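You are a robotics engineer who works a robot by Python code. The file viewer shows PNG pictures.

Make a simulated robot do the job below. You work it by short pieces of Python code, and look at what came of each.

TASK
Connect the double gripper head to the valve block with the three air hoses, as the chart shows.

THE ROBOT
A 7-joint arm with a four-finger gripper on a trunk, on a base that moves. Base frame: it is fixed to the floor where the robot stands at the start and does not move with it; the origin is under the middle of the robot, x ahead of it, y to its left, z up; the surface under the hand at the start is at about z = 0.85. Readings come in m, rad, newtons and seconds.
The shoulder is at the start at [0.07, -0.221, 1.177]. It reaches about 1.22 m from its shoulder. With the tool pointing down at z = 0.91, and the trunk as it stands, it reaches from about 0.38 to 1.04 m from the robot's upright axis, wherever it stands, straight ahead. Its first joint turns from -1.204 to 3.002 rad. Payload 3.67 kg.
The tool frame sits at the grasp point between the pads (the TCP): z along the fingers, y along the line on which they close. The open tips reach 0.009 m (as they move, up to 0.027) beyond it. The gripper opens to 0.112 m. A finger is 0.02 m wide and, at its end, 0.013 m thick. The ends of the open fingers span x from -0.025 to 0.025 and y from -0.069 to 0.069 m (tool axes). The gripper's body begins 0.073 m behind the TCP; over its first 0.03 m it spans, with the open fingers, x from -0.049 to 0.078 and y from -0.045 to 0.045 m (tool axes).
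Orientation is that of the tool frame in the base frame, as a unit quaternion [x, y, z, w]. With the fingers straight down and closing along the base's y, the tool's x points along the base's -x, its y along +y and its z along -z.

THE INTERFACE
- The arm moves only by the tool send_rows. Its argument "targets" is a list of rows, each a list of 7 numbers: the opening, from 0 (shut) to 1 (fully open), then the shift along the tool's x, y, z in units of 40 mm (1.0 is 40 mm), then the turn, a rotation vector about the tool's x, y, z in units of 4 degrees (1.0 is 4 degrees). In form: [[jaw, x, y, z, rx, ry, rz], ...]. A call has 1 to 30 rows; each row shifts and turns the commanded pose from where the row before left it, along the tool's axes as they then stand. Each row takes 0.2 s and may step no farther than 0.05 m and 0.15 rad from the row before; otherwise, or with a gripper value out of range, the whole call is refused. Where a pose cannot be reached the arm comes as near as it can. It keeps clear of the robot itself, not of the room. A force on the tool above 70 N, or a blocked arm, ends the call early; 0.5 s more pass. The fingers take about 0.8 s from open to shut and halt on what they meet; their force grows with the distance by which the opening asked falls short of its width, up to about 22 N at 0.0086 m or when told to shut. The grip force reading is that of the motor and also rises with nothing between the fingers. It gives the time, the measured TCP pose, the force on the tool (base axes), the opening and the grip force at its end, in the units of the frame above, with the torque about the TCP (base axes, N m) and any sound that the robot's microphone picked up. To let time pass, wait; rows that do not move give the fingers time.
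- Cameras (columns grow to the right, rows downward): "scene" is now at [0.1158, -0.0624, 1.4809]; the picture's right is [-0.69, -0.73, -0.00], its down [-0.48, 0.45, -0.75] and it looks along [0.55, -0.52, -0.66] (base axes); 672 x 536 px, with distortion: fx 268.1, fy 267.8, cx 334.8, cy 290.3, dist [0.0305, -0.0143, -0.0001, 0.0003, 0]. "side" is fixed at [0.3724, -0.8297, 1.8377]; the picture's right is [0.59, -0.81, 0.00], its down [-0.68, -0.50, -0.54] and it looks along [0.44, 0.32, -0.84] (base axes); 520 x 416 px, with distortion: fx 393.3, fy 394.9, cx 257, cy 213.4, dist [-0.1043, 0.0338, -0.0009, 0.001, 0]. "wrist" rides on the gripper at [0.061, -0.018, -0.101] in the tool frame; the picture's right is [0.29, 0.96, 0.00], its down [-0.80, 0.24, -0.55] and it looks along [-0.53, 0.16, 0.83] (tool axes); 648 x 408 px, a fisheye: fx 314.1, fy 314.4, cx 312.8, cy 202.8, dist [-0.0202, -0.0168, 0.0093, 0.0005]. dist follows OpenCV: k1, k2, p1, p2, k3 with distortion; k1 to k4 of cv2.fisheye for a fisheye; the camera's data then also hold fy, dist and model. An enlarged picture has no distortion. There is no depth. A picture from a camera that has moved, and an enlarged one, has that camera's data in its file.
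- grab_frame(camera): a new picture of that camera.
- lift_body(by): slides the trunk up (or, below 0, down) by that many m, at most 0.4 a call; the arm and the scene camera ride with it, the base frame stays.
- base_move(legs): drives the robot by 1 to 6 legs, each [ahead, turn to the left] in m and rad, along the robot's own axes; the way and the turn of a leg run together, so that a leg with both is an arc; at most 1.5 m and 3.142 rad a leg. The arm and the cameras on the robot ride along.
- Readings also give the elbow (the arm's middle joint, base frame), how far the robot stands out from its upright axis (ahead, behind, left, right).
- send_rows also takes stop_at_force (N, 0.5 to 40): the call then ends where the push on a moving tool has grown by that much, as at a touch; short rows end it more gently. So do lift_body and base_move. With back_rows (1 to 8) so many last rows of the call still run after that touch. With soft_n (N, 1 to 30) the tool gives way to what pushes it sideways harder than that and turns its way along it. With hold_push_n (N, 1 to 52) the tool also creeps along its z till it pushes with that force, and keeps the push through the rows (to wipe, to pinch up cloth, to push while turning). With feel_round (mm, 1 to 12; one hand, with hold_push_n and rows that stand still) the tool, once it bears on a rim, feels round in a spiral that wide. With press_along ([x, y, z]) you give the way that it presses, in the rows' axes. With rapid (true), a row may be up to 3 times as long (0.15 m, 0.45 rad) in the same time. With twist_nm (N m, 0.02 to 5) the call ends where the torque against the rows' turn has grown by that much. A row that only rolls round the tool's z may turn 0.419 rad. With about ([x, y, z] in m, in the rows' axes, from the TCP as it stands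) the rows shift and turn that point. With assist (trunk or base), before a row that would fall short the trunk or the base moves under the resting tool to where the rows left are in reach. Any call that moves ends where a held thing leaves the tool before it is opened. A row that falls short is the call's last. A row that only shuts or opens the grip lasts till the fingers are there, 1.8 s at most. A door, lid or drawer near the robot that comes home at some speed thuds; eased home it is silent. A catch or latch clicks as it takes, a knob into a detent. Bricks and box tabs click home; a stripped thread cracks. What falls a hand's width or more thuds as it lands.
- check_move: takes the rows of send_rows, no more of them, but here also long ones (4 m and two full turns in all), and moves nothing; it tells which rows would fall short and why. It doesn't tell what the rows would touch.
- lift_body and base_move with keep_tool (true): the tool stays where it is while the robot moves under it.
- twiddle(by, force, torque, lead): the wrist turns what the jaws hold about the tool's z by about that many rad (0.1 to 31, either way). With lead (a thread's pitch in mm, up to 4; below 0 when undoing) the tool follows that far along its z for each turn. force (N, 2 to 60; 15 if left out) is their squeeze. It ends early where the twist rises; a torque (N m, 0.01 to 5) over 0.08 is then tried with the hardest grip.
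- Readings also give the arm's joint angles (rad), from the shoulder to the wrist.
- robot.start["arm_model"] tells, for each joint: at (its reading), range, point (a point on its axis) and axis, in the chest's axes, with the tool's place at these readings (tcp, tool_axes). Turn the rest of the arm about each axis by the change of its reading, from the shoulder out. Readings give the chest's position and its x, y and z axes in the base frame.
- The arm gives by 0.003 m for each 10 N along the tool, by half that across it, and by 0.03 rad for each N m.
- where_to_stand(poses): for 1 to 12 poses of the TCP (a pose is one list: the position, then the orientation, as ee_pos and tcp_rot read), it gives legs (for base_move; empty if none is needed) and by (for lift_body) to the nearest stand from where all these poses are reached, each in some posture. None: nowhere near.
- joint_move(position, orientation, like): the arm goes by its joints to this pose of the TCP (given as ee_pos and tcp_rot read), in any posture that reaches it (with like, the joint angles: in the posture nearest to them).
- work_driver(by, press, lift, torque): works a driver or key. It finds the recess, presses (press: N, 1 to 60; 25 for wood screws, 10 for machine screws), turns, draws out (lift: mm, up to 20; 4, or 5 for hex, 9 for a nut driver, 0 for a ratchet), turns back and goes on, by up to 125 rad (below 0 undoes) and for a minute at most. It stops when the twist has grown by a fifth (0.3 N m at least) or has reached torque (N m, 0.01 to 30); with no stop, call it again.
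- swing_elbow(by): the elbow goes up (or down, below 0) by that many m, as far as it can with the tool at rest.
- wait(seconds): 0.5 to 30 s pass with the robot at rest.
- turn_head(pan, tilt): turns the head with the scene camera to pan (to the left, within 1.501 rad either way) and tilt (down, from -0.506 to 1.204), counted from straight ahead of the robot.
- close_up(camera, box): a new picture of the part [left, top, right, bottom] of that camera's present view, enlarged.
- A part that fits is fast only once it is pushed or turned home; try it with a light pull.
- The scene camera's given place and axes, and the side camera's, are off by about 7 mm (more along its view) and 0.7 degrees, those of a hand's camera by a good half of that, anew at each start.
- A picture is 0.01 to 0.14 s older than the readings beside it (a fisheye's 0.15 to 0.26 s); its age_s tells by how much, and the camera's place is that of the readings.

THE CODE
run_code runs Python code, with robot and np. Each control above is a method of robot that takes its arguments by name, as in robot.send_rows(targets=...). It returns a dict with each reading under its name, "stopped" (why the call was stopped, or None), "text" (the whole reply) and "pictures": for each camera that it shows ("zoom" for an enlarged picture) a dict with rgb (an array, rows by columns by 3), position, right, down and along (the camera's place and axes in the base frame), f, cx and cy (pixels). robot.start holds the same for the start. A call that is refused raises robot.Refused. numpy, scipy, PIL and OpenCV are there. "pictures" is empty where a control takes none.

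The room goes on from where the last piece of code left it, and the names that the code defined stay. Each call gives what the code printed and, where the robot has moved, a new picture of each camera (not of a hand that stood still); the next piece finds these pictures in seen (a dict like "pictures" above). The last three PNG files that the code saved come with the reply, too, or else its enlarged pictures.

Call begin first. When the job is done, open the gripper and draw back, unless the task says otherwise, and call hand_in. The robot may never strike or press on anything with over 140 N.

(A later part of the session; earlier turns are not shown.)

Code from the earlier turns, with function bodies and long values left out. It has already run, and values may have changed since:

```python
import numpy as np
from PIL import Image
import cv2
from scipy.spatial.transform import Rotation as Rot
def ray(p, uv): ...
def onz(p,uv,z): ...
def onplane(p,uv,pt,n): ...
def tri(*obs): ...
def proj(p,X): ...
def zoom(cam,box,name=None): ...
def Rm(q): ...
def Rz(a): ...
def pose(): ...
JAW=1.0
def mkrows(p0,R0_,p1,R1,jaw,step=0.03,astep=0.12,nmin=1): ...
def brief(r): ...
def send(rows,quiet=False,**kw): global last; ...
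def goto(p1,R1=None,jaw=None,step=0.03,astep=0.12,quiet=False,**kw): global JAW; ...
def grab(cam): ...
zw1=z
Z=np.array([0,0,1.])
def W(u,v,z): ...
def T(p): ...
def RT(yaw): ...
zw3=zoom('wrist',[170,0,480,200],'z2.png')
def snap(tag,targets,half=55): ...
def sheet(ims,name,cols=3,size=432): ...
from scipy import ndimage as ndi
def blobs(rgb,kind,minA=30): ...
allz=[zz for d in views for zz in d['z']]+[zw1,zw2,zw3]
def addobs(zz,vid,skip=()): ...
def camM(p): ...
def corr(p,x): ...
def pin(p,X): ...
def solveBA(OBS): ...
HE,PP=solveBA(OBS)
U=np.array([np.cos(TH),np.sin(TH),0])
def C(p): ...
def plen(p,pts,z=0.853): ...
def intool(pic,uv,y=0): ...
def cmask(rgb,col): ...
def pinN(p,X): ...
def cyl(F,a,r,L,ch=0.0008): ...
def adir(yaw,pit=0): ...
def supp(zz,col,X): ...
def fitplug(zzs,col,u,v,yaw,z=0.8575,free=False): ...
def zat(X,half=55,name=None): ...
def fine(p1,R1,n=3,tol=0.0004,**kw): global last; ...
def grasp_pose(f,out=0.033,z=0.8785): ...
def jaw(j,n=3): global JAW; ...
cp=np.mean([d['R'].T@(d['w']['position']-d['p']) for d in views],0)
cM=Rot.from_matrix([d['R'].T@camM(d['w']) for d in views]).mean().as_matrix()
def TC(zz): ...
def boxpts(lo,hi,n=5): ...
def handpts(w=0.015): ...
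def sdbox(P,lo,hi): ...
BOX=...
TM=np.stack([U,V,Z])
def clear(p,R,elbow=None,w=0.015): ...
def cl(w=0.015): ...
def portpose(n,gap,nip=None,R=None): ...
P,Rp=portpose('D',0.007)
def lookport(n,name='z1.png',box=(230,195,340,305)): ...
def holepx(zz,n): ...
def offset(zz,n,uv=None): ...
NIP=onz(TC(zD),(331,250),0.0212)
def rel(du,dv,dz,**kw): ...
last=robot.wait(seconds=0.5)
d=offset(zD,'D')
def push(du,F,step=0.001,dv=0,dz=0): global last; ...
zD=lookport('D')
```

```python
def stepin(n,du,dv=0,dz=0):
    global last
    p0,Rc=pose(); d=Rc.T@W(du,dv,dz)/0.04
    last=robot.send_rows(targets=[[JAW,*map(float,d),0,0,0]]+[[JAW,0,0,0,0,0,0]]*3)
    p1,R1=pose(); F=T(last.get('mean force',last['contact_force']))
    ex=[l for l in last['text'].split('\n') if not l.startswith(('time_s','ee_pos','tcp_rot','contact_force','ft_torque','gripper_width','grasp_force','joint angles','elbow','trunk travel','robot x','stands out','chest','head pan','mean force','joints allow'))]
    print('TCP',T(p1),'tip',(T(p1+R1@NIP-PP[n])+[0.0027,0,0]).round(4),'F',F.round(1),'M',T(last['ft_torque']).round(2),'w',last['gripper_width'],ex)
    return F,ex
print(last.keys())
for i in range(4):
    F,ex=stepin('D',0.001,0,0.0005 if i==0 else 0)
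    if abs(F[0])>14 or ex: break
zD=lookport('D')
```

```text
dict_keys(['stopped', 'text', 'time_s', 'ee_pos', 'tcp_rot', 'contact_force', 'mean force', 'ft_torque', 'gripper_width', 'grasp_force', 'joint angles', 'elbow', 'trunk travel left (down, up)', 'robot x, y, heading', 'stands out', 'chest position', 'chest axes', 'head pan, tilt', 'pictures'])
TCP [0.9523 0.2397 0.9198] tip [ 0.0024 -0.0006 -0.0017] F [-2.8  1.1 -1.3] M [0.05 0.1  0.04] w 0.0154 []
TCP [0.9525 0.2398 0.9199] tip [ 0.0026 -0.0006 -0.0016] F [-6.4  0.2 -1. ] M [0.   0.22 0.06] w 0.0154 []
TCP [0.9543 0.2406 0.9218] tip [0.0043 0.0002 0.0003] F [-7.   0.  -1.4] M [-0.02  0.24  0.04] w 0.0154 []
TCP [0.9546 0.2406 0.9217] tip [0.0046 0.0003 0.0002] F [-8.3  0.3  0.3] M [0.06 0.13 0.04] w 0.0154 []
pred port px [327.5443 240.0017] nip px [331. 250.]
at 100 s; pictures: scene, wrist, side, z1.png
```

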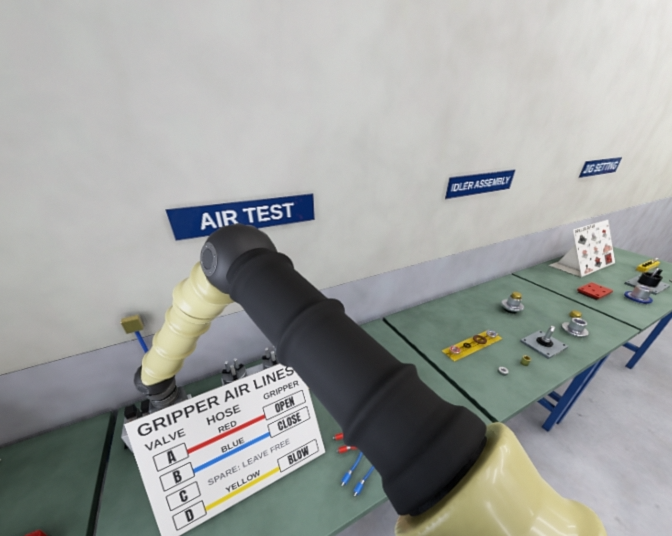

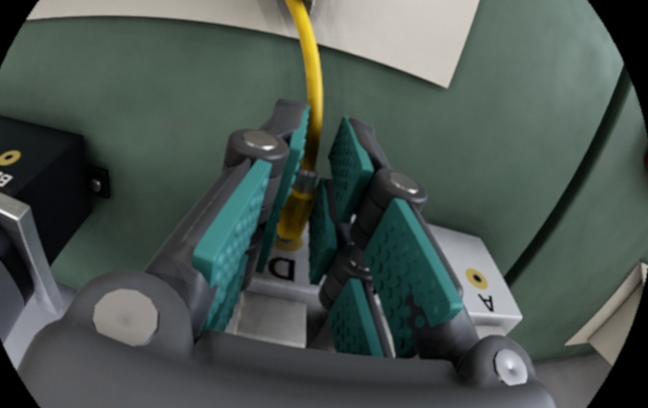

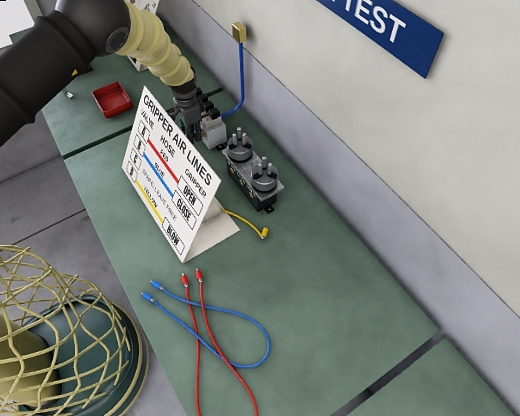

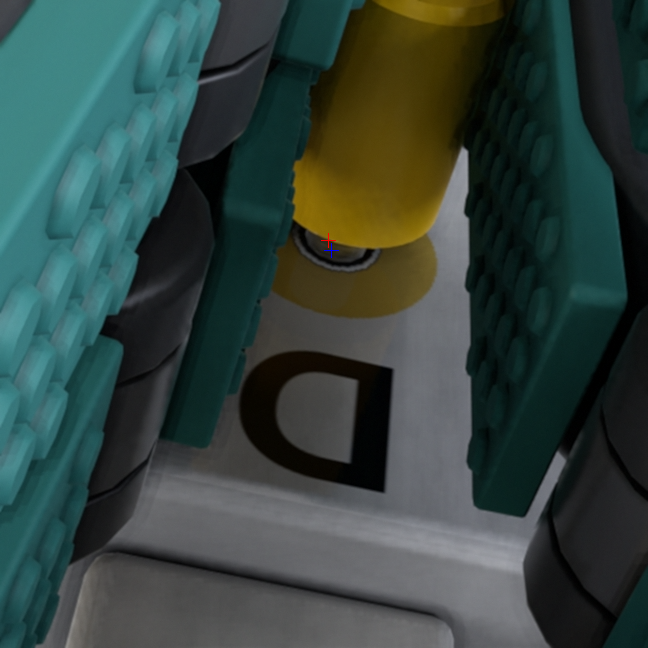

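```python
for i in range(8):
    F,ex=stepin('D',0.001)
    if abs(F[0])>20 or ex: break
zD=lookport('D'); zoom('side',[175,95,245,165],'z2.png')
```

```text
TCP [0.9542 0.2395 0.9201] tip [ 0.0043 -0.0008 -0.0014] F [-10.2   1.4   0.8] M [0.01 0.17 0.08] w 0.0154 []
TCP [0.9547 0.2397 0.9201] tip [ 0.0047 -0.0007 -0.0014] F [-11.4  -0.4   1.2] M [-0.02  0.19 -0.03] w 0.0149 []
TCP [0.9552 0.2395 0.9209] tip [ 0.0051 -0.0003 -0.0008] F [-13.2  -0.6  -0. ] M [-0.04  0.13 -0.04] w 0.0149 []
TCP [0.9554 0.2396 0.921 ] tip [ 0.0053 -0.0002 -0.0007] F [-12.9  -0.8  -0.4] M [-0.04  0.34  0.01] w 0.0149 []
TCP [0.9556 0.2395 0.921 ] tip [ 0.0055 -0.0004 -0.0008] F [-15.5  -0.   -0.4] M [-0.01  0.33  0.02] w 0.0149 []
TCP [0.9571 0.2396 0.92  ] tip [ 0.0071 -0.0004 -0.0016] F [-11.9  -1.3   0.9] M [-0.02  0.21 -0.04] w 0.0149 []
TCP [0.9584 0.2394 0.9212] tip [ 0.0083 -0.0006 -0.0005] F [-11.9  -0.4  -0.2] M [-0.01  0.27 -0.02] w 0.0149 ['heard: snap']
pred port px [335.2059 203.8687] nip px [331. 250.]
at 106 s; pictures: scene, wrist, side, z1.png, z2.png
```

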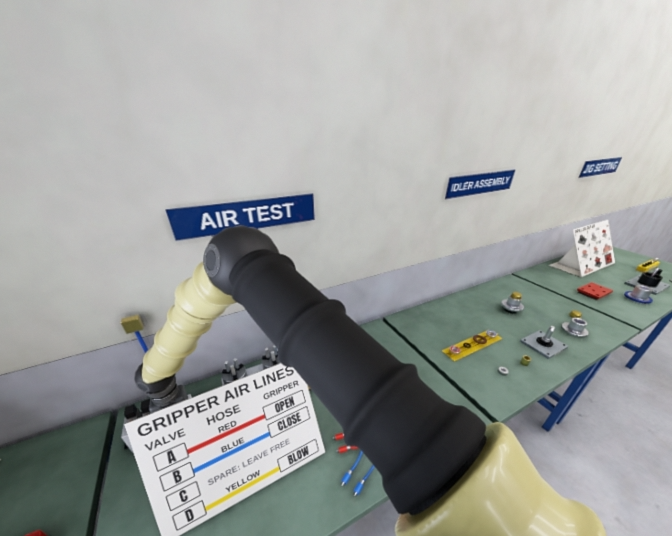

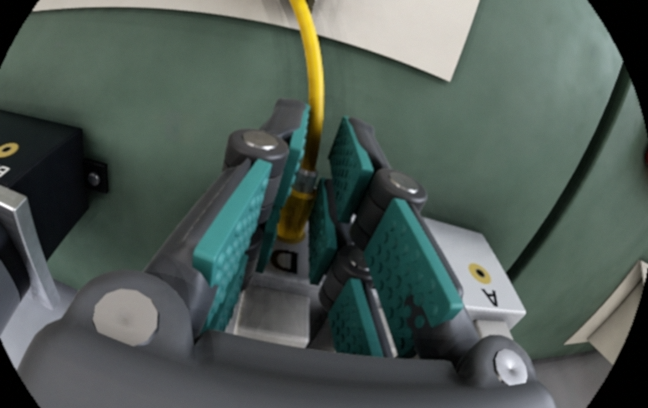

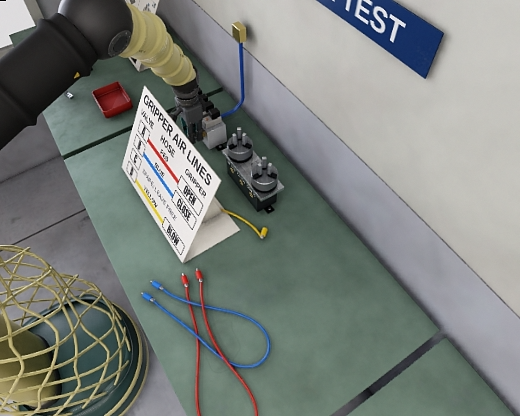

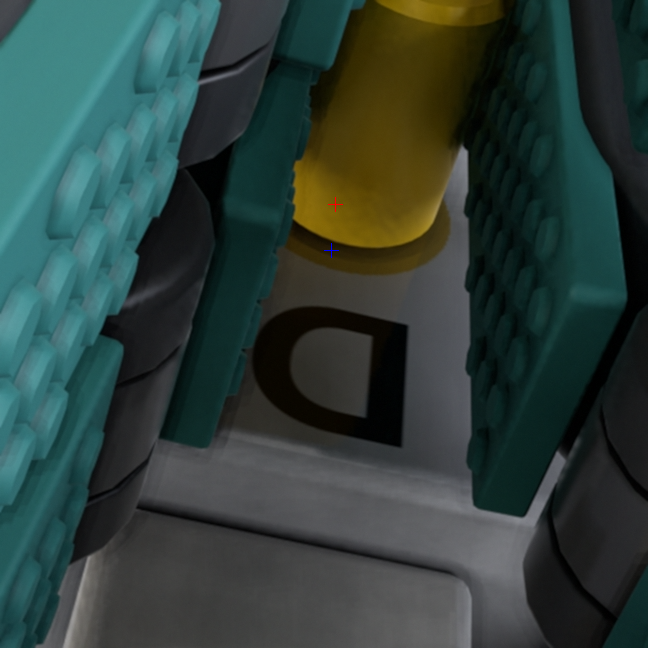

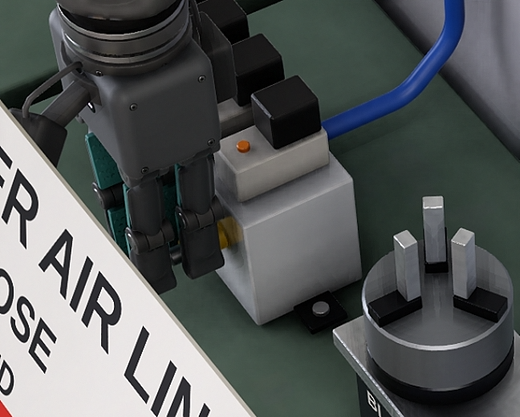

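```python
for i in range(3):
    F,ex=stepin('D',0.001)
    if abs(F[0])>18: break
for i in range(10):
    F,ex=stepin('D',-0.002 if F[0]<-6 else -0.001)
    if F[0]>4.5: break
zD=lookport('D')
```

```text
TCP [0.9589 0.2398 0.9216] tip [ 0.0088 -0.0002 -0.0001] F [-12.1  -0.8  -0.7] M [-0.01  0.27  0.02] w 0.0149 []
TCP [0.9592 0.2399 0.9216] tip [ 0.0091 -0.0002 -0.0002] F [-14.8  -2.5   1.6] M [-0.08  0.26 -0.08] w 0.0149 []
TCP [0.9592 0.2399 0.9216] tip [ 0.0091 -0.0002 -0.0003] F [-17.3  -2.8   2.2] M [-0.05  0.33 -0.03] w 0.0149 []
TCP [0.9592 0.2399 0.9216] tip [ 0.0092 -0.0001 -0.    ] F [-12.5  -1.3   1.2] M [-0.    0.29 -0.02] w 0.0149 []
TCP [0.9592 0.2398 0.9215] tip [ 0.0091 -0.0002 -0.0002] F [-8.  -0.1 -1. ] M [0.01 0.25 0.04] w 0.0149 []
TCP [0.9591 0.2398 0.9214] tip [ 0.0091 -0.0002 -0.0002] F [-2.5  0.8 -2.4] M [-0.02  0.21  0.03] w 0.0149 []
TCP [0.9591 0.2398 0.9214] tip [ 0.0091 -0.0003 -0.0002] F [-0.6  0.8 -2.3] M [ 0.01  0.16 -0.01] w 0.0149 []
TCP [0.9589 0.2398 0.9213] tip [ 0.0091 -0.0001 -0.    ] F [-1.6  0.5  0.2] M [-0.01  0.11  0.02] w 0.0149 []
TCP [0.959  0.2397 0.9212] tip [ 0.0091 -0.0002 -0.0001] F [ 3.2  1.9 -2.2] M [0.01 0.05 0.05] w 0.0149 []
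TCP [0.9589 0.2398 0.9212] tip [ 0.009  -0.0001 -0.0001] F [ 5.1  1.3 -2.6] M [0.05 0.02 0.02] w 0.0149 []
pred port px [355.8904 189.5399] nip px [331. 250.]
at 115 s; pictures: scene, wrist, side, z1.png
```

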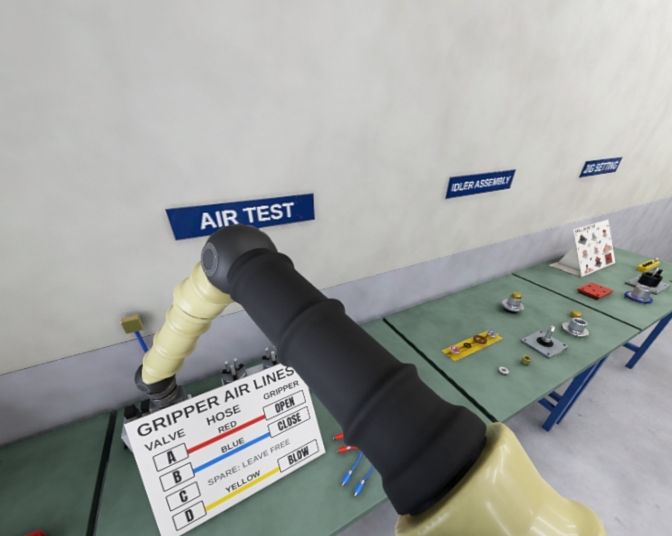

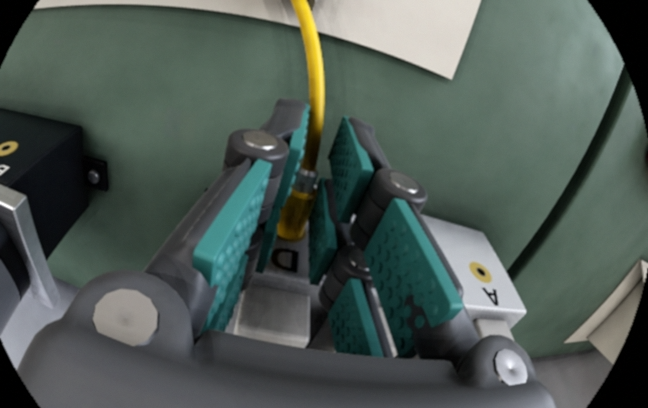

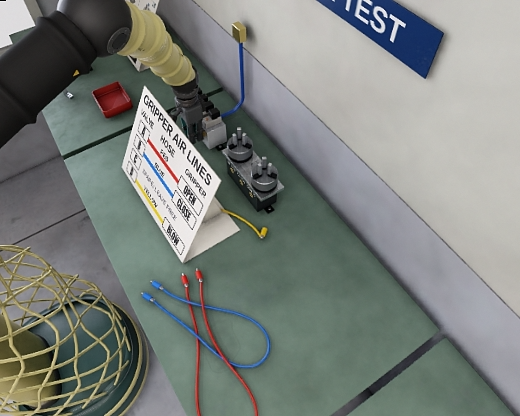

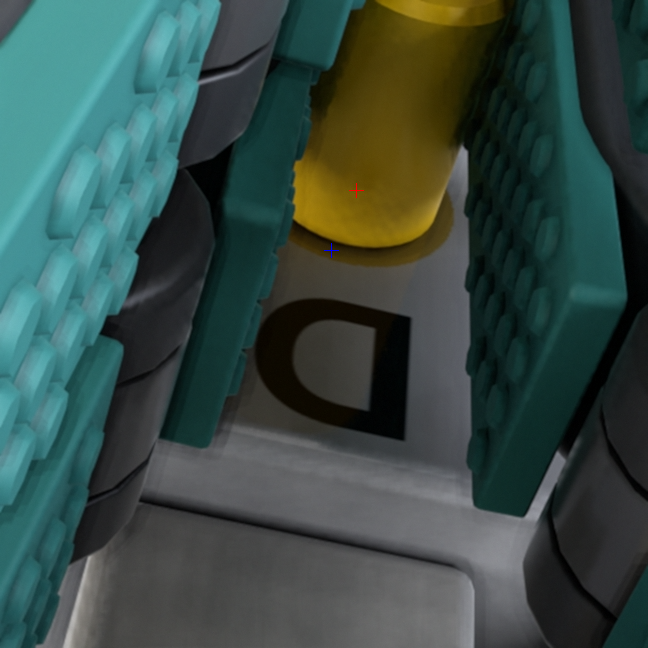

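```python
stepin('D',0.0018)
jaw(0.23,4)
for u,z in [(0.959,0.96),(0.964,0.98),(0.966,1.0),(0.975,1.02),(0.975,1.05)]: print(u,z,clear(W(u,0.24,z),RT(0),None,0.026))
goto(W(0.959,0.24,0.96),step=0.01,stop_at_force=5); cl(0.026)
zoom('wrist',[200,60,420,280],'z1.png')
if not last['stopped']:
    goto(W(0.966,0.24,0.99),step=0.01,stop_at_force=5); cl(0.026)
if not last['stopped']:
    goto(W(0.975,0.24,1.04),step=0.01,stop_at_force=5); cl(0.026)
if not last['stopped']:
    goto(W(0.975,0.2,1.17),step=0.02); cl(0.026)
zs=zoom('side',[205,190,295,262],'z2.png')
```

```text
TCP [0.9589 0.2398 0.9212] tip [ 0.0091 -0.0002 -0.    ] F [ 2.2 -0.3 -1.8] M [0.02 0.01 0.03] w 0.0149 []
t 117.1 pos [ 0.9793 -0.122   0.9209] q [0.184 0.983 0.003 0.   ] F [-0.3, 0.4, 0.7] T [-0.05, 0.04, -0.01] w 0.0256 g 0.0 stop: None
    ['mean force: [0.47, -0.16, -0.44]', "joints allow a turn about the tool's z of: [2.443, -4.189]"]
0.959 0.96 [(9, 'fing', 'valve'), (14, 'fing', 'pilot'), (16, 'knuck', 'pilot'), (16, 'cam', 'chart')]
0.964 0.98 [(9, 'fing', 'pilot'), (11, 'cam', 'chart'), (18, 'fing', 'valve'), (31, 'knuck', 'pilot')]
0.966 1.0 [(11, 'cam', 'chart'), (15, 'fing', 'pilot'), (31, 'fing', 'coil'), (34, 'knuck', 'coil')]
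0.975 1.02 [(20, 'cam', 'chart'), (22, 'fing', 'coil'), (33, 'fing', 'pilot'), (43, 'knuck', 'coil')]
0.975 1.05 [(35, 'cam', 'chart'), (38, 'fing', 'coil'), (63, 'fing', 'pilot'), (71, 'knuck', 'coil')]
t 119.1 pos [ 0.9809 -0.1222  0.9618] q [0.184 0.983 0.003 0.001] F [0.1, -0.2, 0.4] T [0.01, 0.03, -0.01] w 0.0256 g 0.1 stop: None
    ["joints allow a turn about the tool's z of: [2.443, -4.189]"]
at [0.9589 0.2398 0.9618] clear [(9, 'fing', 'valve'), (14, 'fing', 'pilot'), (15, 'cam', 'chart'), (17, 'knuck', 'pilot')] elbow [ 0.7331 -0.0028  1.5326]
t 120.9 pos [ 0.9885 -0.1245  0.9898] q [0.184 0.983 0.003 0.   ] F [-1.1, 0.2, 0.5] T [-0.02, -0.01, -0.01] w 0.0256 g 0.0 stop: None
    ["joints allow a turn about the tool's z of: [1.571, -4.189]"]
at [0.9669 0.2404 0.9898] clear [(7, 'fing', 'pilot'), (12, 'cam', 'chart'), (28, 'fing', 'valve'), (29, 'knuck', 'coil')] elbow [ 0.7347 -0.0129  1.5447]
t 123.4 pos [ 0.996  -0.1267  1.0384] q [0.184 0.983 0.003 0.001] F [-0.3, 0.7, 0.3] T [0.0, 0.0, 0.0] w 0.0256 g 0.1 stop: None
    ["joints allow a turn about the tool's z of: [1.396, -4.189]"]
at [0.9747 0.2411 1.0384] clear [(26, 'cam', 'chart'), (30, 'fing', 'coil'), (51, 'fing', 'pilot'), (60, 'knuck', 'coil')] elbow [ 0.7231 -0.0254  1.5734]
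t 125.2 pos [ 0.9812 -0.1647  1.1701] q [0.183 0.983 0.003 0.001] F [-0.6, 0.0, 0.7] T [0.01, -0.01, 0.02] w 0.0256 g 0.1 stop: None
    ["joints allow a turn about the tool's z of: [1.571, -4.189]"]
at [0.9746 0.2003 1.1701] clear [(85, 'fing', 'chart'), (101, 'knuck', 'chart'), (148, 'fing', 'jawL'), (148, 'body', 'chart')] elbow [ 0.688  -0.0775  1.6615]
at 125 s; pictures: scene, wrist, side, z1.png, z2.png
```

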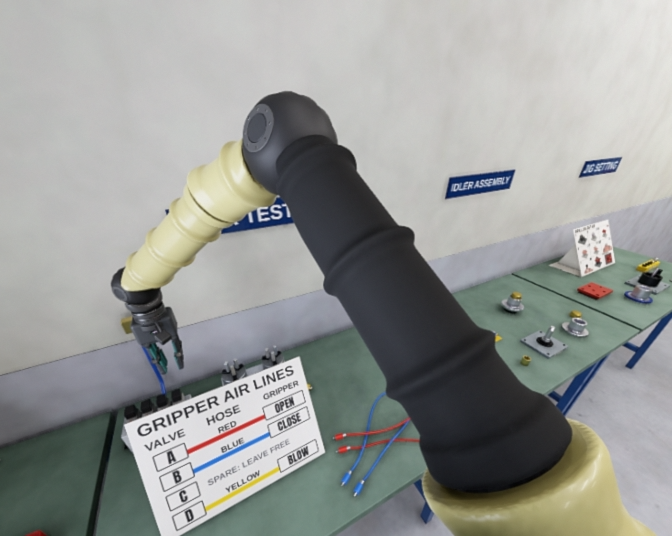

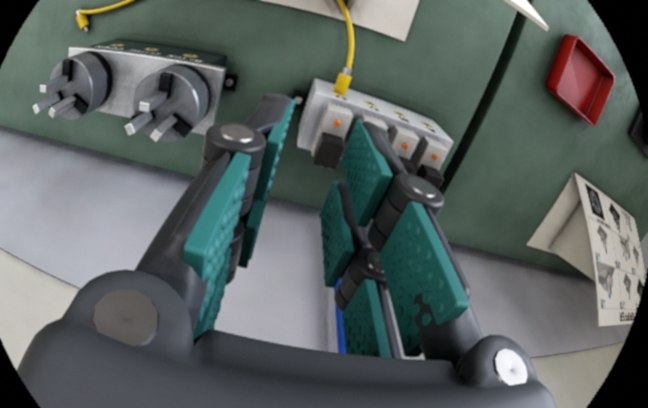

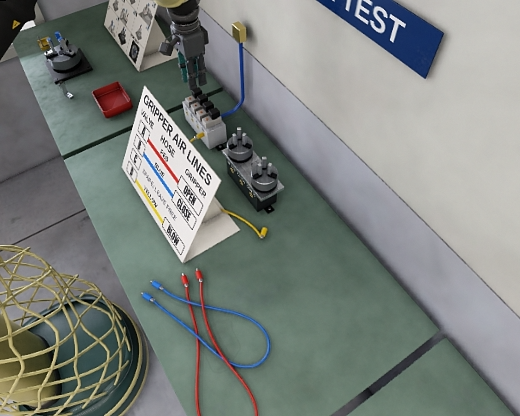

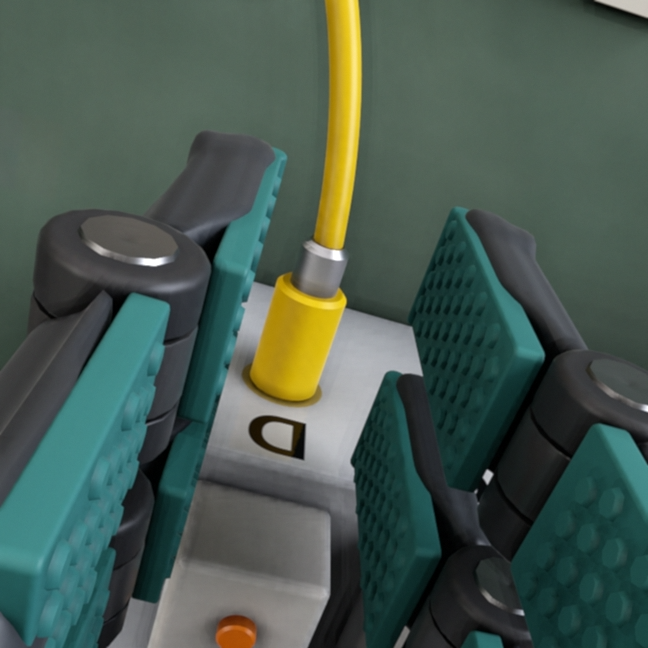

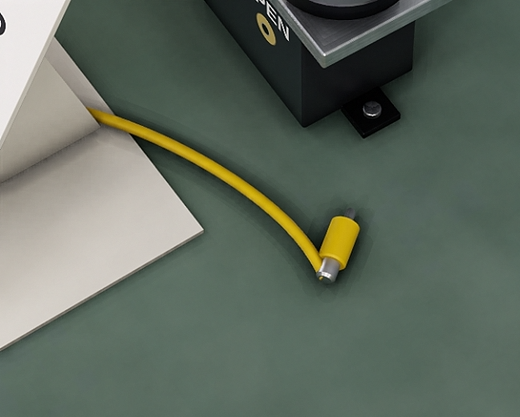

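```python
print(T(onz(zs,(345,218),0.8575)),T(onz(zs,(325,280),0.8575)))
goto(W(0.96,-0.2,1.17),RT(0.3),jaw=0.7)
goto(W(0.94,-0.22,1.0),RT(0.8),step=0.02); cl(0.08)
last=robot.wait(seconds=0.5)
za=zat(W(0.96,-0.16,0.857),50,'z1.png')
```

```text
[ 0.9804 -0.1619  0.8575] [ 0.9524 -0.1863  0.8575]
t 128.9 pos [ 0.8222 -0.5362  1.1717] q [ 0.039  0.999  0.001 -0.002] F [-0.2, 0.8, 1.5] T [0.01, 0.0, 0.01] w 0.0784 g 0.1 stop: None
    ["joints allow a turn about the tool's z of: [3.84, -3.491]"]
t 131.6 pos [ 0.7965 -0.5445  1.0004] q [-0.216  0.976  0.     0.001] F [0.5, 0.3, -0.5] T [0.0, 0.0, -0.02] w 0.0784 g 0.1 stop: None
    ["joints allow a turn about the tool's z of: [4.712, -2.967]"]
at [ 0.9393 -0.2206  1.0004] clear [(67, 'knuck', 'chart'), (68, 'body', 'chart'), (91, 'fl', 'chart'), (96, 'knuck', 'chuckR')] elbow [ 0.6584 -0.3933  1.5725]
at 132 s; pictures: scene, wrist, side, z1.png
```

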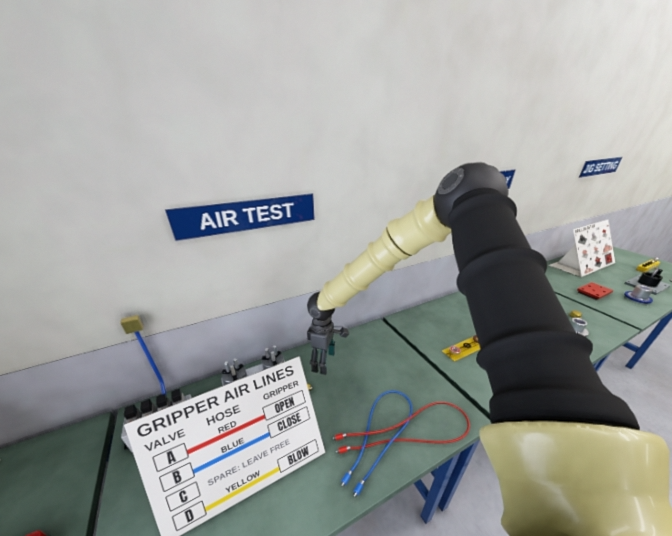

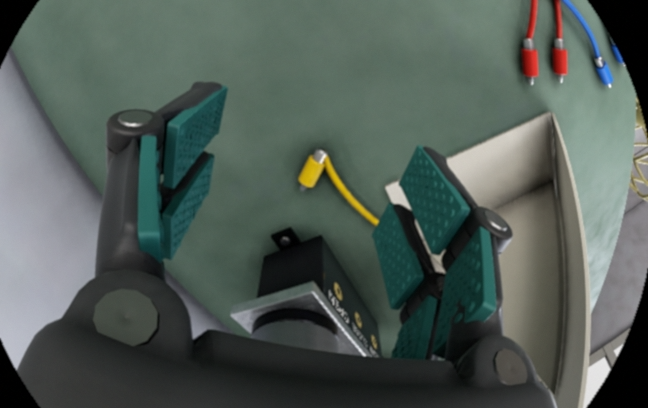

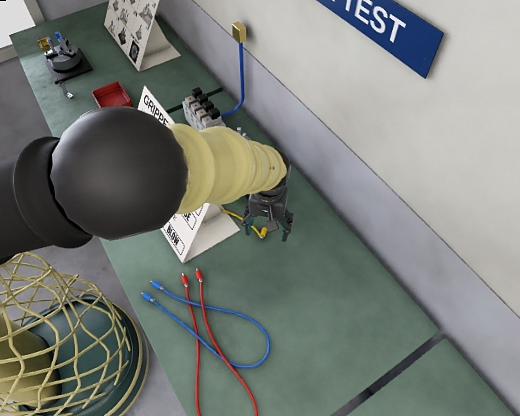

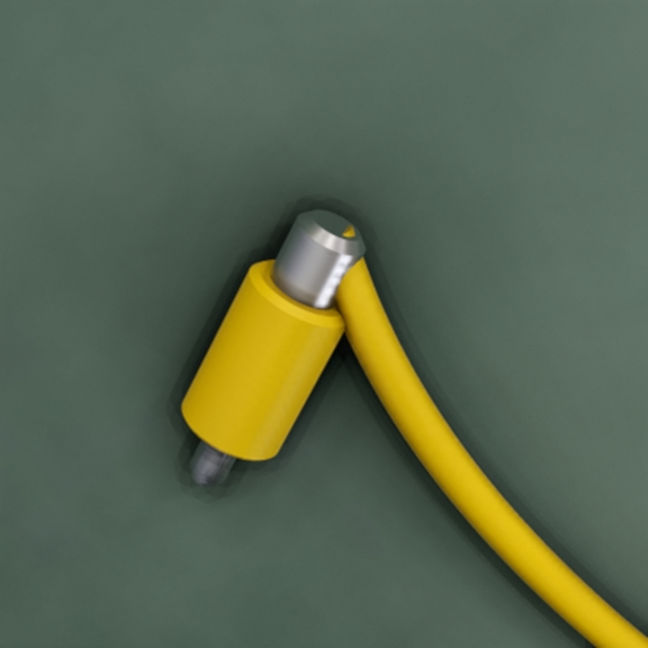

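```python
c=C(za)
pts={k:T(onz(c,v,0.8575)) for k,v in dict(fl=(182,408),fr=(276,456),bl=(250,268),br=(345,318),tip=(208,470),joint=(325,228),h1=(380,350),h2=(480,505),h3=(625,640)).items()}
for k,v in pts.items(): print(k,v)
Fc=(pts['fl']+pts['fr'])/2;Bc=(pts['bl']+pts['br'])/2
yw=np.arctan2(*(Fc-Bc)[[1,0]]); print(Fc,Bc,yw,np.linalg.norm(Fc-Bc))
P=W(Fc[0],Fc[1],0.8785)+adir(yw)*0.015
print(T(P),clear(P,RT(yw),None,0.024))
Rg=RT(yw)
for k in ('h1','h2','h3','joint'): print(k,Rg.T@(W(*pts[k])-P))
```

```text
fl [ 0.9826 -0.1587  0.8575]
fr [ 0.9743 -0.1459  0.8575]
bl [ 0.9644 -0.1736  0.8575]
br [ 0.9562 -0.1612  0.8575]
tip [ 0.9841 -0.1481  0.8575]
joint [ 0.9529 -0.1743  0.8575]
h1 [ 0.954  -0.1546  0.8575]
h2 [ 0.9516 -0.1254  0.8575]
h3 [ 0.9416 -0.0935  0.8575]
[ 0.9785 -0.1523  0.8575] [ 0.9603 -0.1674  0.8575] 0.69185099474942 0.02364674008047535
[ 0.99   -0.1427  0.8785] [(-7, 'box', 'chuckR'), (-1, 'fing', 'head'), (0, 'knuck', 'head'), (2, 'body', 'chuckR')]
h1 [0.0354 0.0138 0.021 ]
h2 [0.0185 0.0379 0.021 ]
h3 [0.0059 0.0689 0.021 ]
joint [ 0.0488 -0.0006  0.021 ]
at 132 s; pictures: none, as the robot has not moved
```

```python
for n,o in dict(base1=[(allz[7],(176,107)),(allz[11],(10,441)),(zw1,(179,282))],base2=[(allz[7],(183,166)),(allz[11],(55,449)),(zw1,(204,287))],
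                jawtop1=[(allz[7],(38,118)),(zw1,(160,368)),(zw3,(41,208))],jawtop2=[(allz[7],(46,178)),(zw1,(187,375)),(zw3,(39,223))]).items():
    X,e=tri(*[(C(a),b) for a,b in o]); print(n,T(X),e)
for zt in (0.975,0.98,0.985): print(zt,T(onz(C(allz[7]),(216,160),zt)),T(onz(C(allz[11]),(40,433),zt)),T(onz(C(zw1),(188,273),zt)),T(onz(C(zw3),(303,300),zt)),T(onz(C(zw3),(265,247),zt)))
for k in ('chuckR','chuckL'): BOX.pop(k)
BOX['baseR']=((0.998,-0.073,0.97),(1.03,-0.058,0.992));BOX['baseL']=((0.998,0.059,0.97),(1.03,0.074,0.992));BOX['bracket']=((1.018,-0.112,0.85),(1.045,0.112,0.858))
BOX['plate']=((0.992,-0.11,0.934),(1.07,0.11,0.944));BOX['head']=((0.993,-0.089,0.85),(1.07,0.09,0.94))
_clear=clear
def clear(p,R,elbow=None,w=0.015):
    out=_clear(p,R,elbow,w)
    for n,pts in handpts(w).items():
        P=(p+pts@R.T)@TM.T
        for b,vc in (('chuckR',-0.066),('chuckL',0.067)):
            q=np.stack([np.hypot(P[:,0]-1.032,P[:,1]-vc)-0.038,np.abs(P[:,2]-0.963)-0.022],1)
            out.append((round(1000*float((np.linalg.norm(np.maximum(q,0),axis=1)+np.minimum(q.max(1),0)).min())),n,b))
    return sorted(out)[:4]
J=W(*pts['joint'])
def leanpose(lean,yw,s0=0.0275,zc=0.8513):
    R=RT(yw)@Rot.from_rotvec([0,-lean,0]).as_matrix()
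    corner=J+adir(yw)*s0; corner[2]=zc
    return corner-R@np.array([0.025,0,0.027]),R
for lean in (0,0.15,0.25,0.35):
    P,Rl=leanpose(lean,yw); print(lean,T(P),'toolz',T(Rl[:,2]),clear(P,Rl,None,0.024))
```

```text
base1 [ 0.9955 -0.0709  0.9912] [0.0003, 0.0016, 0.0013]
base2 [ 0.9985 -0.06    0.983 ] [0.0007, 0.002, 0.0014]
jawtop1 [ 1.0162 -0.0689  1.0198] [0.0016, 0.004, 0.0052]
jawtop2 [ 1.0173 -0.0612  1.0268] [0.0018, 0.0009, 0.0027]
0.975 [ 0.9929 -0.0601  0.975 ] [ 0.9971 -0.0661  0.975 ] [ 0.9992 -0.0663  0.975 ] [1.0196 0.1002 0.975 ] [0.9957 0.0652 0.975 ]
0.98 [ 0.9917 -0.0602  0.98  ] [ 0.9947 -0.0657  0.98  ] [ 0.997  -0.0668  0.98  ] [1.019  0.0999 0.98  ] [0.9955 0.0653 0.98  ]
0.985 [ 0.9906 -0.0602  0.985 ] [ 0.9924 -0.0652  0.985 ] [ 0.9949 -0.0673  0.985 ] [1.0185 0.0997 0.985 ] [0.9952 0.0655 0.985 ]
0 [ 0.9933 -0.1408  0.8783] toolz [ 0.  0. -1.] [(-6, 'box', 'chuckR'), (-2, 'knuck', 'plate'), (6, 'knuck', 'head'), (7, 'body', 'plate')]
0.15 [ 0.99   -0.1436  0.8817] toolz [ 0.1151  0.0953 -0.9888] [(7, 'knuck', 'plate'), (9, 'box', 'chuckR'), (12, 'knuck', 'head'), (14, 'fing', 'bracket')]
0.25 [ 0.9875 -0.1456  0.8836] toolz [ 0.1905  0.1578 -0.9689] [(12, 'knuck', 'plate'), (16, 'fing', 'bracket'), (17, 'knuck', 'head'), (18, 'fing', 'head')]
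0.35 [ 0.985  -0.1477  0.8852] toolz [ 0.2641  0.2188 -0.9394] [(19, 'fing', 'head'), (19, 'knuck', 'plate'), (20, 'fing', 'bracket'), (22, 'knuck', 'head')]
at 132 s; pictures: none, as the robot has not moved
```

```python
P,Rl=leanpose(0.3,yw,s0=0.027)
goto(P-Rl[:,2]*0.04,Rl,jaw=0.2,step=0.015)
last=robot.wait(seconds=0.5); cl(0.022)
zb=zat(W(*Fc),60,'z1.png')
goto(P,Rl,step=0.005,stop_at_force=4); cl(0.022)
zb=zat(W(*Fc),70,'z2.png')
```

```text
t 134.2 pos [ 0.8573 -0.4955  0.9212] q [-0.159  0.976  0.023  0.144] F [-1.4, 1.0, -0.7] T [-0.01, -0.02, 0.02] w 0.0229 g 0.1 stop: None
    ["joints allow a turn about the tool's z of: [4.887, -3.142]"]
at [ 0.9782 -0.1527  0.9214] clear [(15, 'fing', 'plate'), (15, 'knuck', 'plate'), (26, 'fing', 'head'), (29, 'knuck', 'head')] elbow [ 0.6981 -0.3553  1.5218]
t 136.7 pos [ 0.8669 -0.4927  0.8836] q [-0.159  0.976  0.026  0.147] F [0.6, -0.4, 0.0] T [-0.01, 0.02, 0.0] w 0.0229 g 0.0 stop: None
    ["joints allow a turn about the tool's z of: [4.887, -3.142]"]
at [ 0.9863 -0.1469  0.8836] clear [(15, 'knuck', 'plate'), (17, 'fing', 'bracket'), (19, 'fing', 'head'), (19, 'knuck', 'head')] elbow [ 0.7135 -0.3437  1.4934]
at 137 s; pictures: scene, wrist, side, z1.png, z2.png
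```

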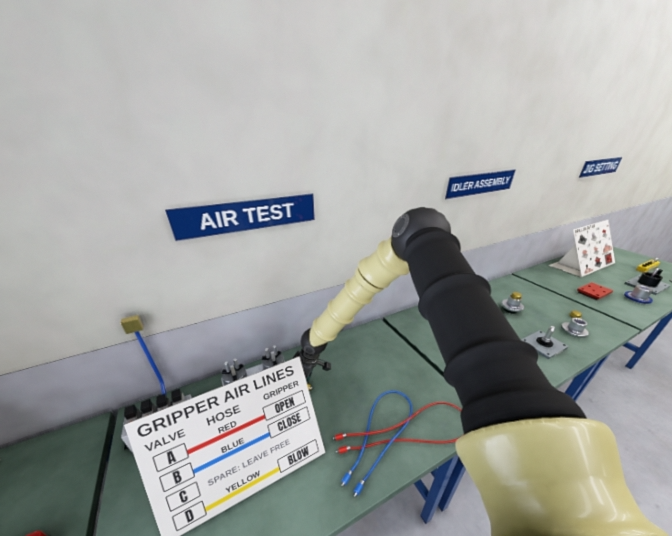

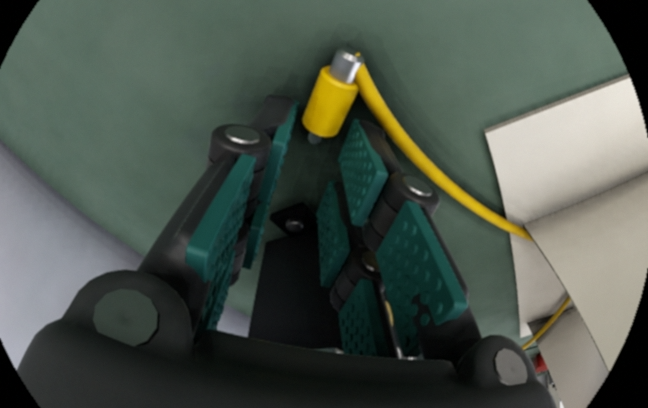

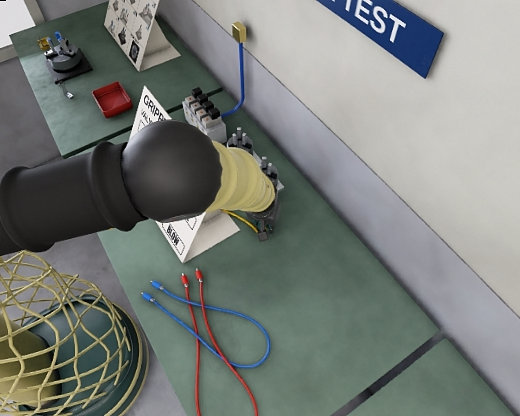

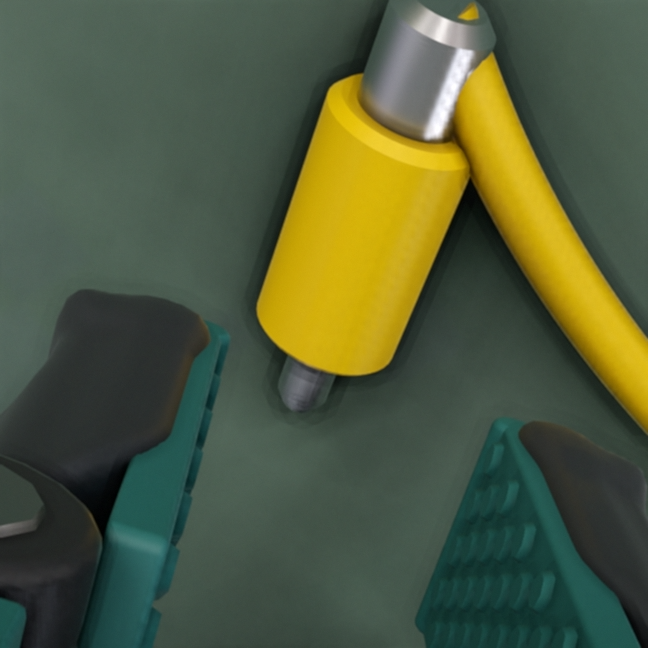

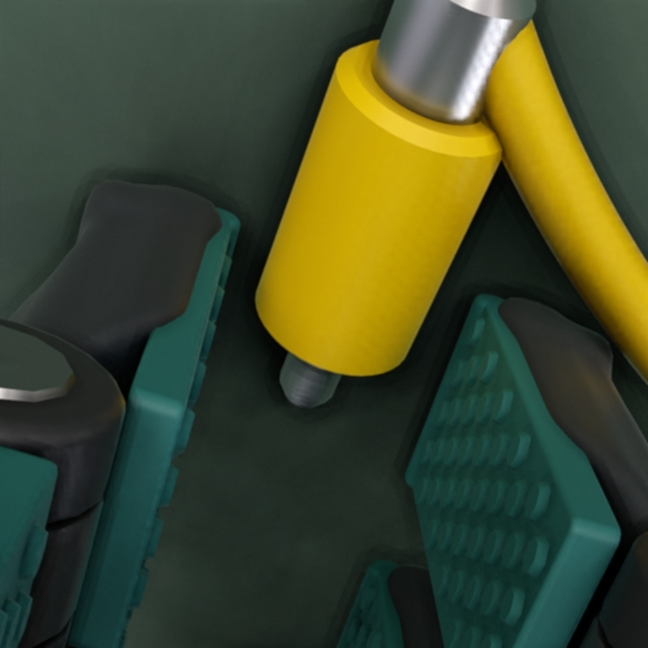

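```python
def path(poses,step=0.015,astep=0.08,quiet=False,**kw):
    p0,Rc=pose();rows=[]
    for p1,R1 in poses:
        rows+=mkrows(p0,Rc,p1,R1,JAW,step,astep); p0,Rc=np.array(p1),R1
    return send(rows,quiet=quiet,**kw)
jaw(0.0,4)
p,R=pose(); Jt=R.T@(J-p)
poses=[(p+Z*0.004,R)]
for s in np.linspace(0,1,9)[1:]:
    Rk=RT(yw-s*2.1)@Rot.from_rotvec([0,-0.3*(1-0.6*s),0]).as_matrix()
    Jk=J+Z*(0.004+0.005*s)+W(-0.008,0,0)*s
    poses.append((Jk-Rk@Jt,Rk))
for pk,Rk in poses: print(T(pk),clear(pk,Rk,None,0.015)[:2], 'corner z',(pk+Rk@np.array([0.025,0,0.027]))[2].round(4))
path(poses,stop_at_force=5); cl()
zb=zoom('wrist',[250,0,430,180],'z2.png')
```

```text
t 137.9 pos [ 0.8671 -0.4923  0.8841] q [-0.159  0.976  0.026  0.147] F [0.3, 0.0, 0.2] T [0.01, 0.0, 0.02] w 0.0146 g 22.2 stop: None
    ['mean force: [0.07, 0.06, 0.05]', "joints allow a turn about the tool's z of: [4.887, -3.142]"]
[ 0.9863 -0.1464  0.8881] [(15, 'knuck', 'plate'), (19, 'fing', 'bracket')] corner z 0.8549
[ 0.9919 -0.1557  0.8878] [(5, 'knuck', 'plate'), (17, 'fing', 'bracket')] corner z 0.8549
[ 0.9949 -0.1667  0.8874] [(15, 'knuck', 'plate'), (23, 'body', 'plate')] corner z 0.8549
[ 0.9949 -0.1784  0.887 ] [(26, 'body', 'plate'), (28, 'knuck', 'plate')] corner z 0.855
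[ 0.9918 -0.1901  0.8866] [(30, 'body', 'plate'), (35, 'knuck', 'plate')] corner z 0.855
[ 0.9856 -0.201   0.8862] [(33, 'body', 'plate'), (39, 'knuck', 'plate')] corner z 0.855
[ 0.9767 -0.2103  0.8858] [(41, 'body', 'plate'), (47, 'knuck', 'plate')] corner z 0.855
[ 0.9655 -0.2172  0.8853] [(54, 'ball', 'chart'), (54, 'body', 'plate')] corner z 0.8551
[ 0.9528 -0.2212  0.8849] [(56, 'ball', 'chart'), (60, 'cam', 'plate')] corner z 0.8551
t 145.3 pos [ 0.8081 -0.5482  0.8862] q [ 0.775  0.629 -0.045  0.042] F [0.6, 0.7, 4.1] T [0.06, -0.04, -0.02] w 0.0146 g 21.6 stop: None
    ["joints allow a turn about the tool's z of: [2.443, -5.236]"]
at [ 0.9514 -0.2198  0.8862] clear [(40, 'forearm', 'chart'), (53, 'ball', 'chart'), (62, 'cam', 'plate'), (67, 'body', 'plate')] elbow [ 0.742  -0.1608  1.5426]
at 145 s; pictures: scene, wrist, side, z2.png
```

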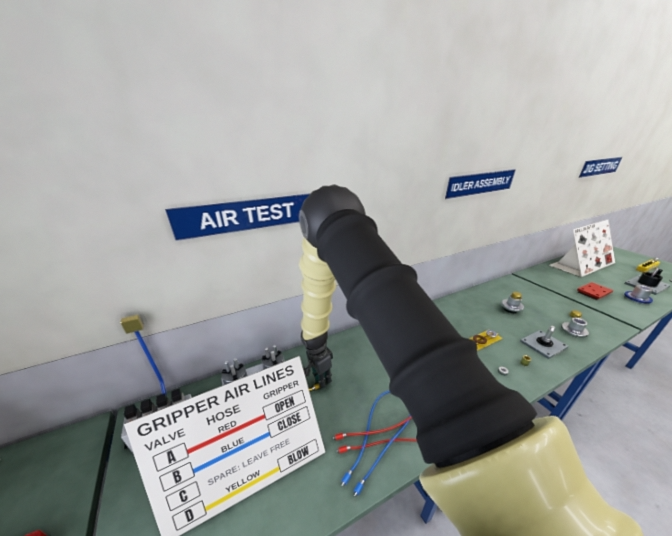

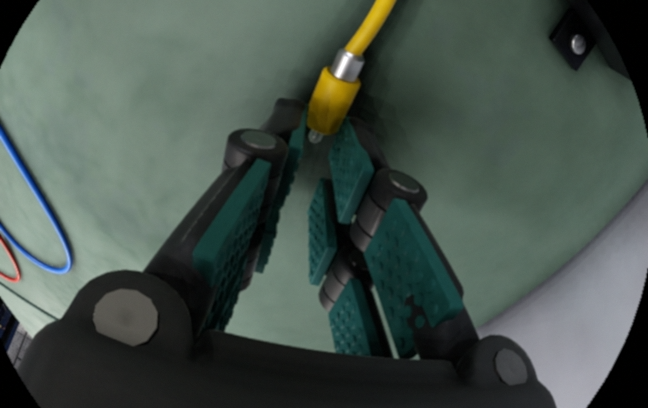

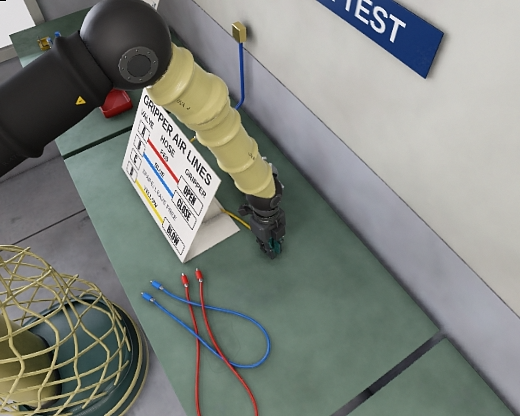

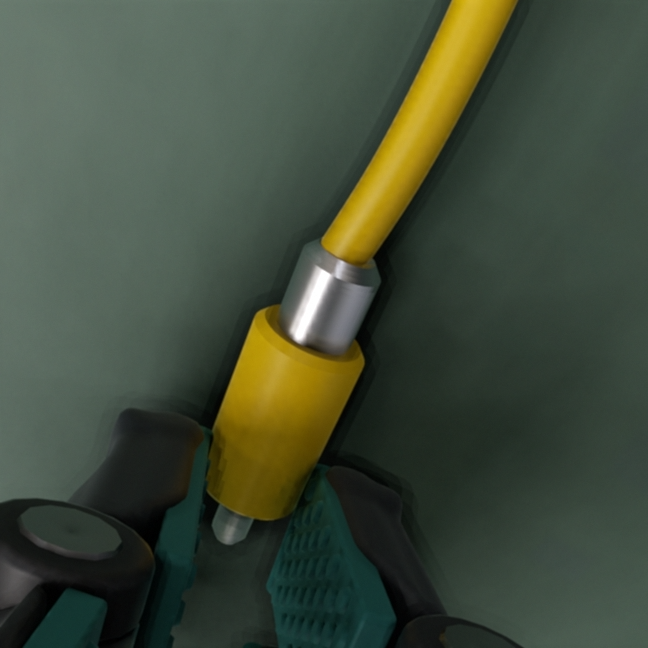

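```python
last=robot.wait(seconds=0.5); brief(last)
if last['mean force'][2]<2: goto(pose()[0]-Z*0.002,step=0.001,stop_at_force=3)
jaw(0.16,2); jaw(0.25,3)
goto(pose()[0]+Z*0.03,step=0.01)
goto(W(0.945,-0.18,0.925),RT(yw-2.1),jaw=0.35,step=0.01); cl(0.04)
last=robot.wait(seconds=0.5)
zb=zat(W(0.948,-0.195,0.8575),70,'z2.png')
f=fitplug([zb],'y',0.95,-0.207,yw-2.1)
```

```text
t 145.8 pos [ 0.808  -0.5482  0.8862] q [ 0.775  0.629 -0.045  0.042] F [0.9, -0.7, 3.8] T [0.08, -0.06, -0.02] w 0.0146 g 22.1 stop: None
    ['mean force: [1.39, 0.29, 3.13]']
t 146.5 pos [ 0.808  -0.5487  0.8859] q [ 0.775  0.629 -0.045  0.042] F [-0.9, 0.5, -0.5] T [-0.02, 0.01, -0.03] w 0.0179 g 0.1 stop: None
    ['mean force: [0.51, 0.0, 0.98]', "joints allow a turn about the tool's z of: [2.443, -5.236]"]
t 147.5 pos [ 0.8082 -0.5489  0.8856] q [ 0.775  0.629 -0.045  0.042] F [-0.2, -0.2, 0.7] T [0.0, 0.01, 0.01] w 0.0281 g 0.1 stop: None
    ['mean force: [-0.04, -0.16, -0.03]', "joints allow a turn about the tool's z of: [2.443, -5.236]"]
t 148.7 pos [ 0.8084 -0.5489  0.915 ] q [ 0.775  0.629 -0.045  0.042] F [0.6, -0.5, -0.3] T [-0.01, 0.03, -0.02] w 0.0281 g 0.1 stop: None
    ["joints allow a turn about the tool's z of: [2.443, -5.236]"]
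t 150.0 pos [ 0.818  -0.5092  0.9252] q [ 0.777  0.63  -0.002 -0.001] F [0.2, 0.1, -0.4] T [-0.03, -0.01, -0.04] w 0.0389 g 0.1 stop: None
    ["joints allow a turn about the tool's z of: [2.443, -5.236]"]
at [ 0.9466 -0.1799  0.9252] clear [(38, 'knuck', 'plate'), (43, 'cam', 'chart'), (43, 'fing', 'plate'), (49, 'ball', 'chart')] elbow [ 0.7306 -0.2028  1.5758]
fit [ 0.9509 -0.2028  0.8574 -1.5404  0.0269  0.0076  0.0241] rms px 1.71
at 151 s; pictures: scene, wrist, side, z2.png
```

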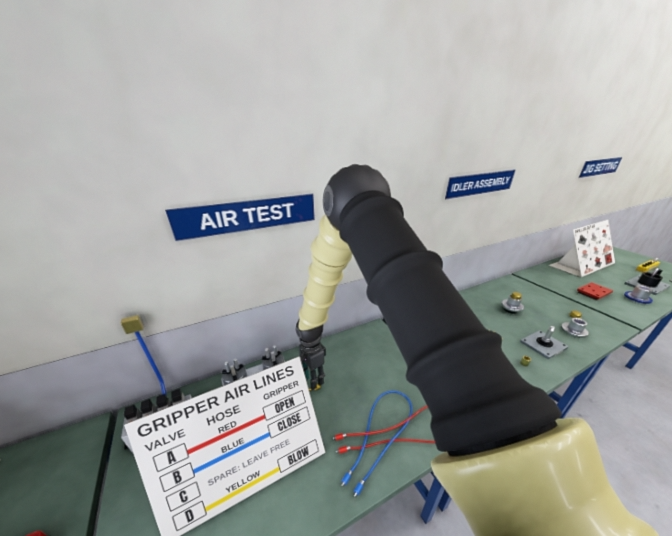

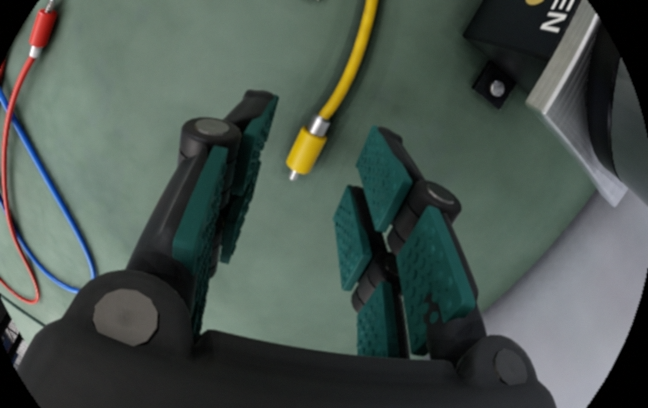

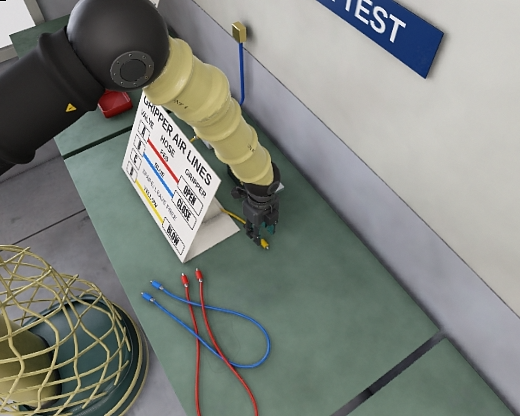

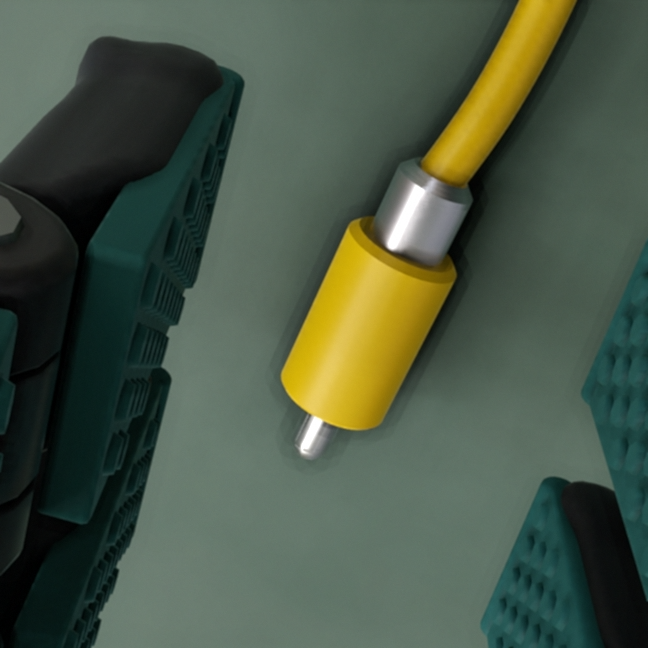

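```python
def pick(f,out,jw=0.27,col='y'):
    global last
    P,Rg=grasp_pose(f,out)
    goto(P+Z*0.02,Rg,jaw=jw,step=0.01,quiet=True); last=robot.wait(seconds=0.5)
    zz=zat(W(*f[:3])-adir(f[3])*0.012,70,'z1.png')
    f2=fitplug([zz],col,f[0],f[1],f[3])
    Rt=camM(zz)@cM.T; pt=zz['position']-Rt@cp
    P2,Rg2=grasp_pose(f2,out)
    d=P2-pt; d[2]=-0.02-0.5*(pose()[0][2]-(0.8785+0.02))
    print('corr',T(d))
    assert np.linalg.norm(d[:2])<0.005
    goto(pose()[0]+d,Rg2,step=0.005,stop_at_force=4)
    return zat(W(*f2[:3])-adir(f2[3])*0.02,80,'z2.png')
zz=pick(f,0.0355)
```

```text
fit [ 0.9517 -0.2037  0.8573 -1.5354  0.0122  0.0076  0.0241] rms px 3.56
corr [ 0.0007 -0.0022 -0.0192]
t 153.2 pos [ 0.8248 -0.5019  0.8781] q [0.816 0.578 0.001 0.002] F [-0.7, -0.4, 0.8] T [-0.01, -0.01, -0.02] w 0.0296 g 0.1 stop: None
    ["joints allow a turn about the tool's z of: [2.269, -5.411]"]
at 153 s; pictures: scene, wrist, side, z1.png, z2.png
```

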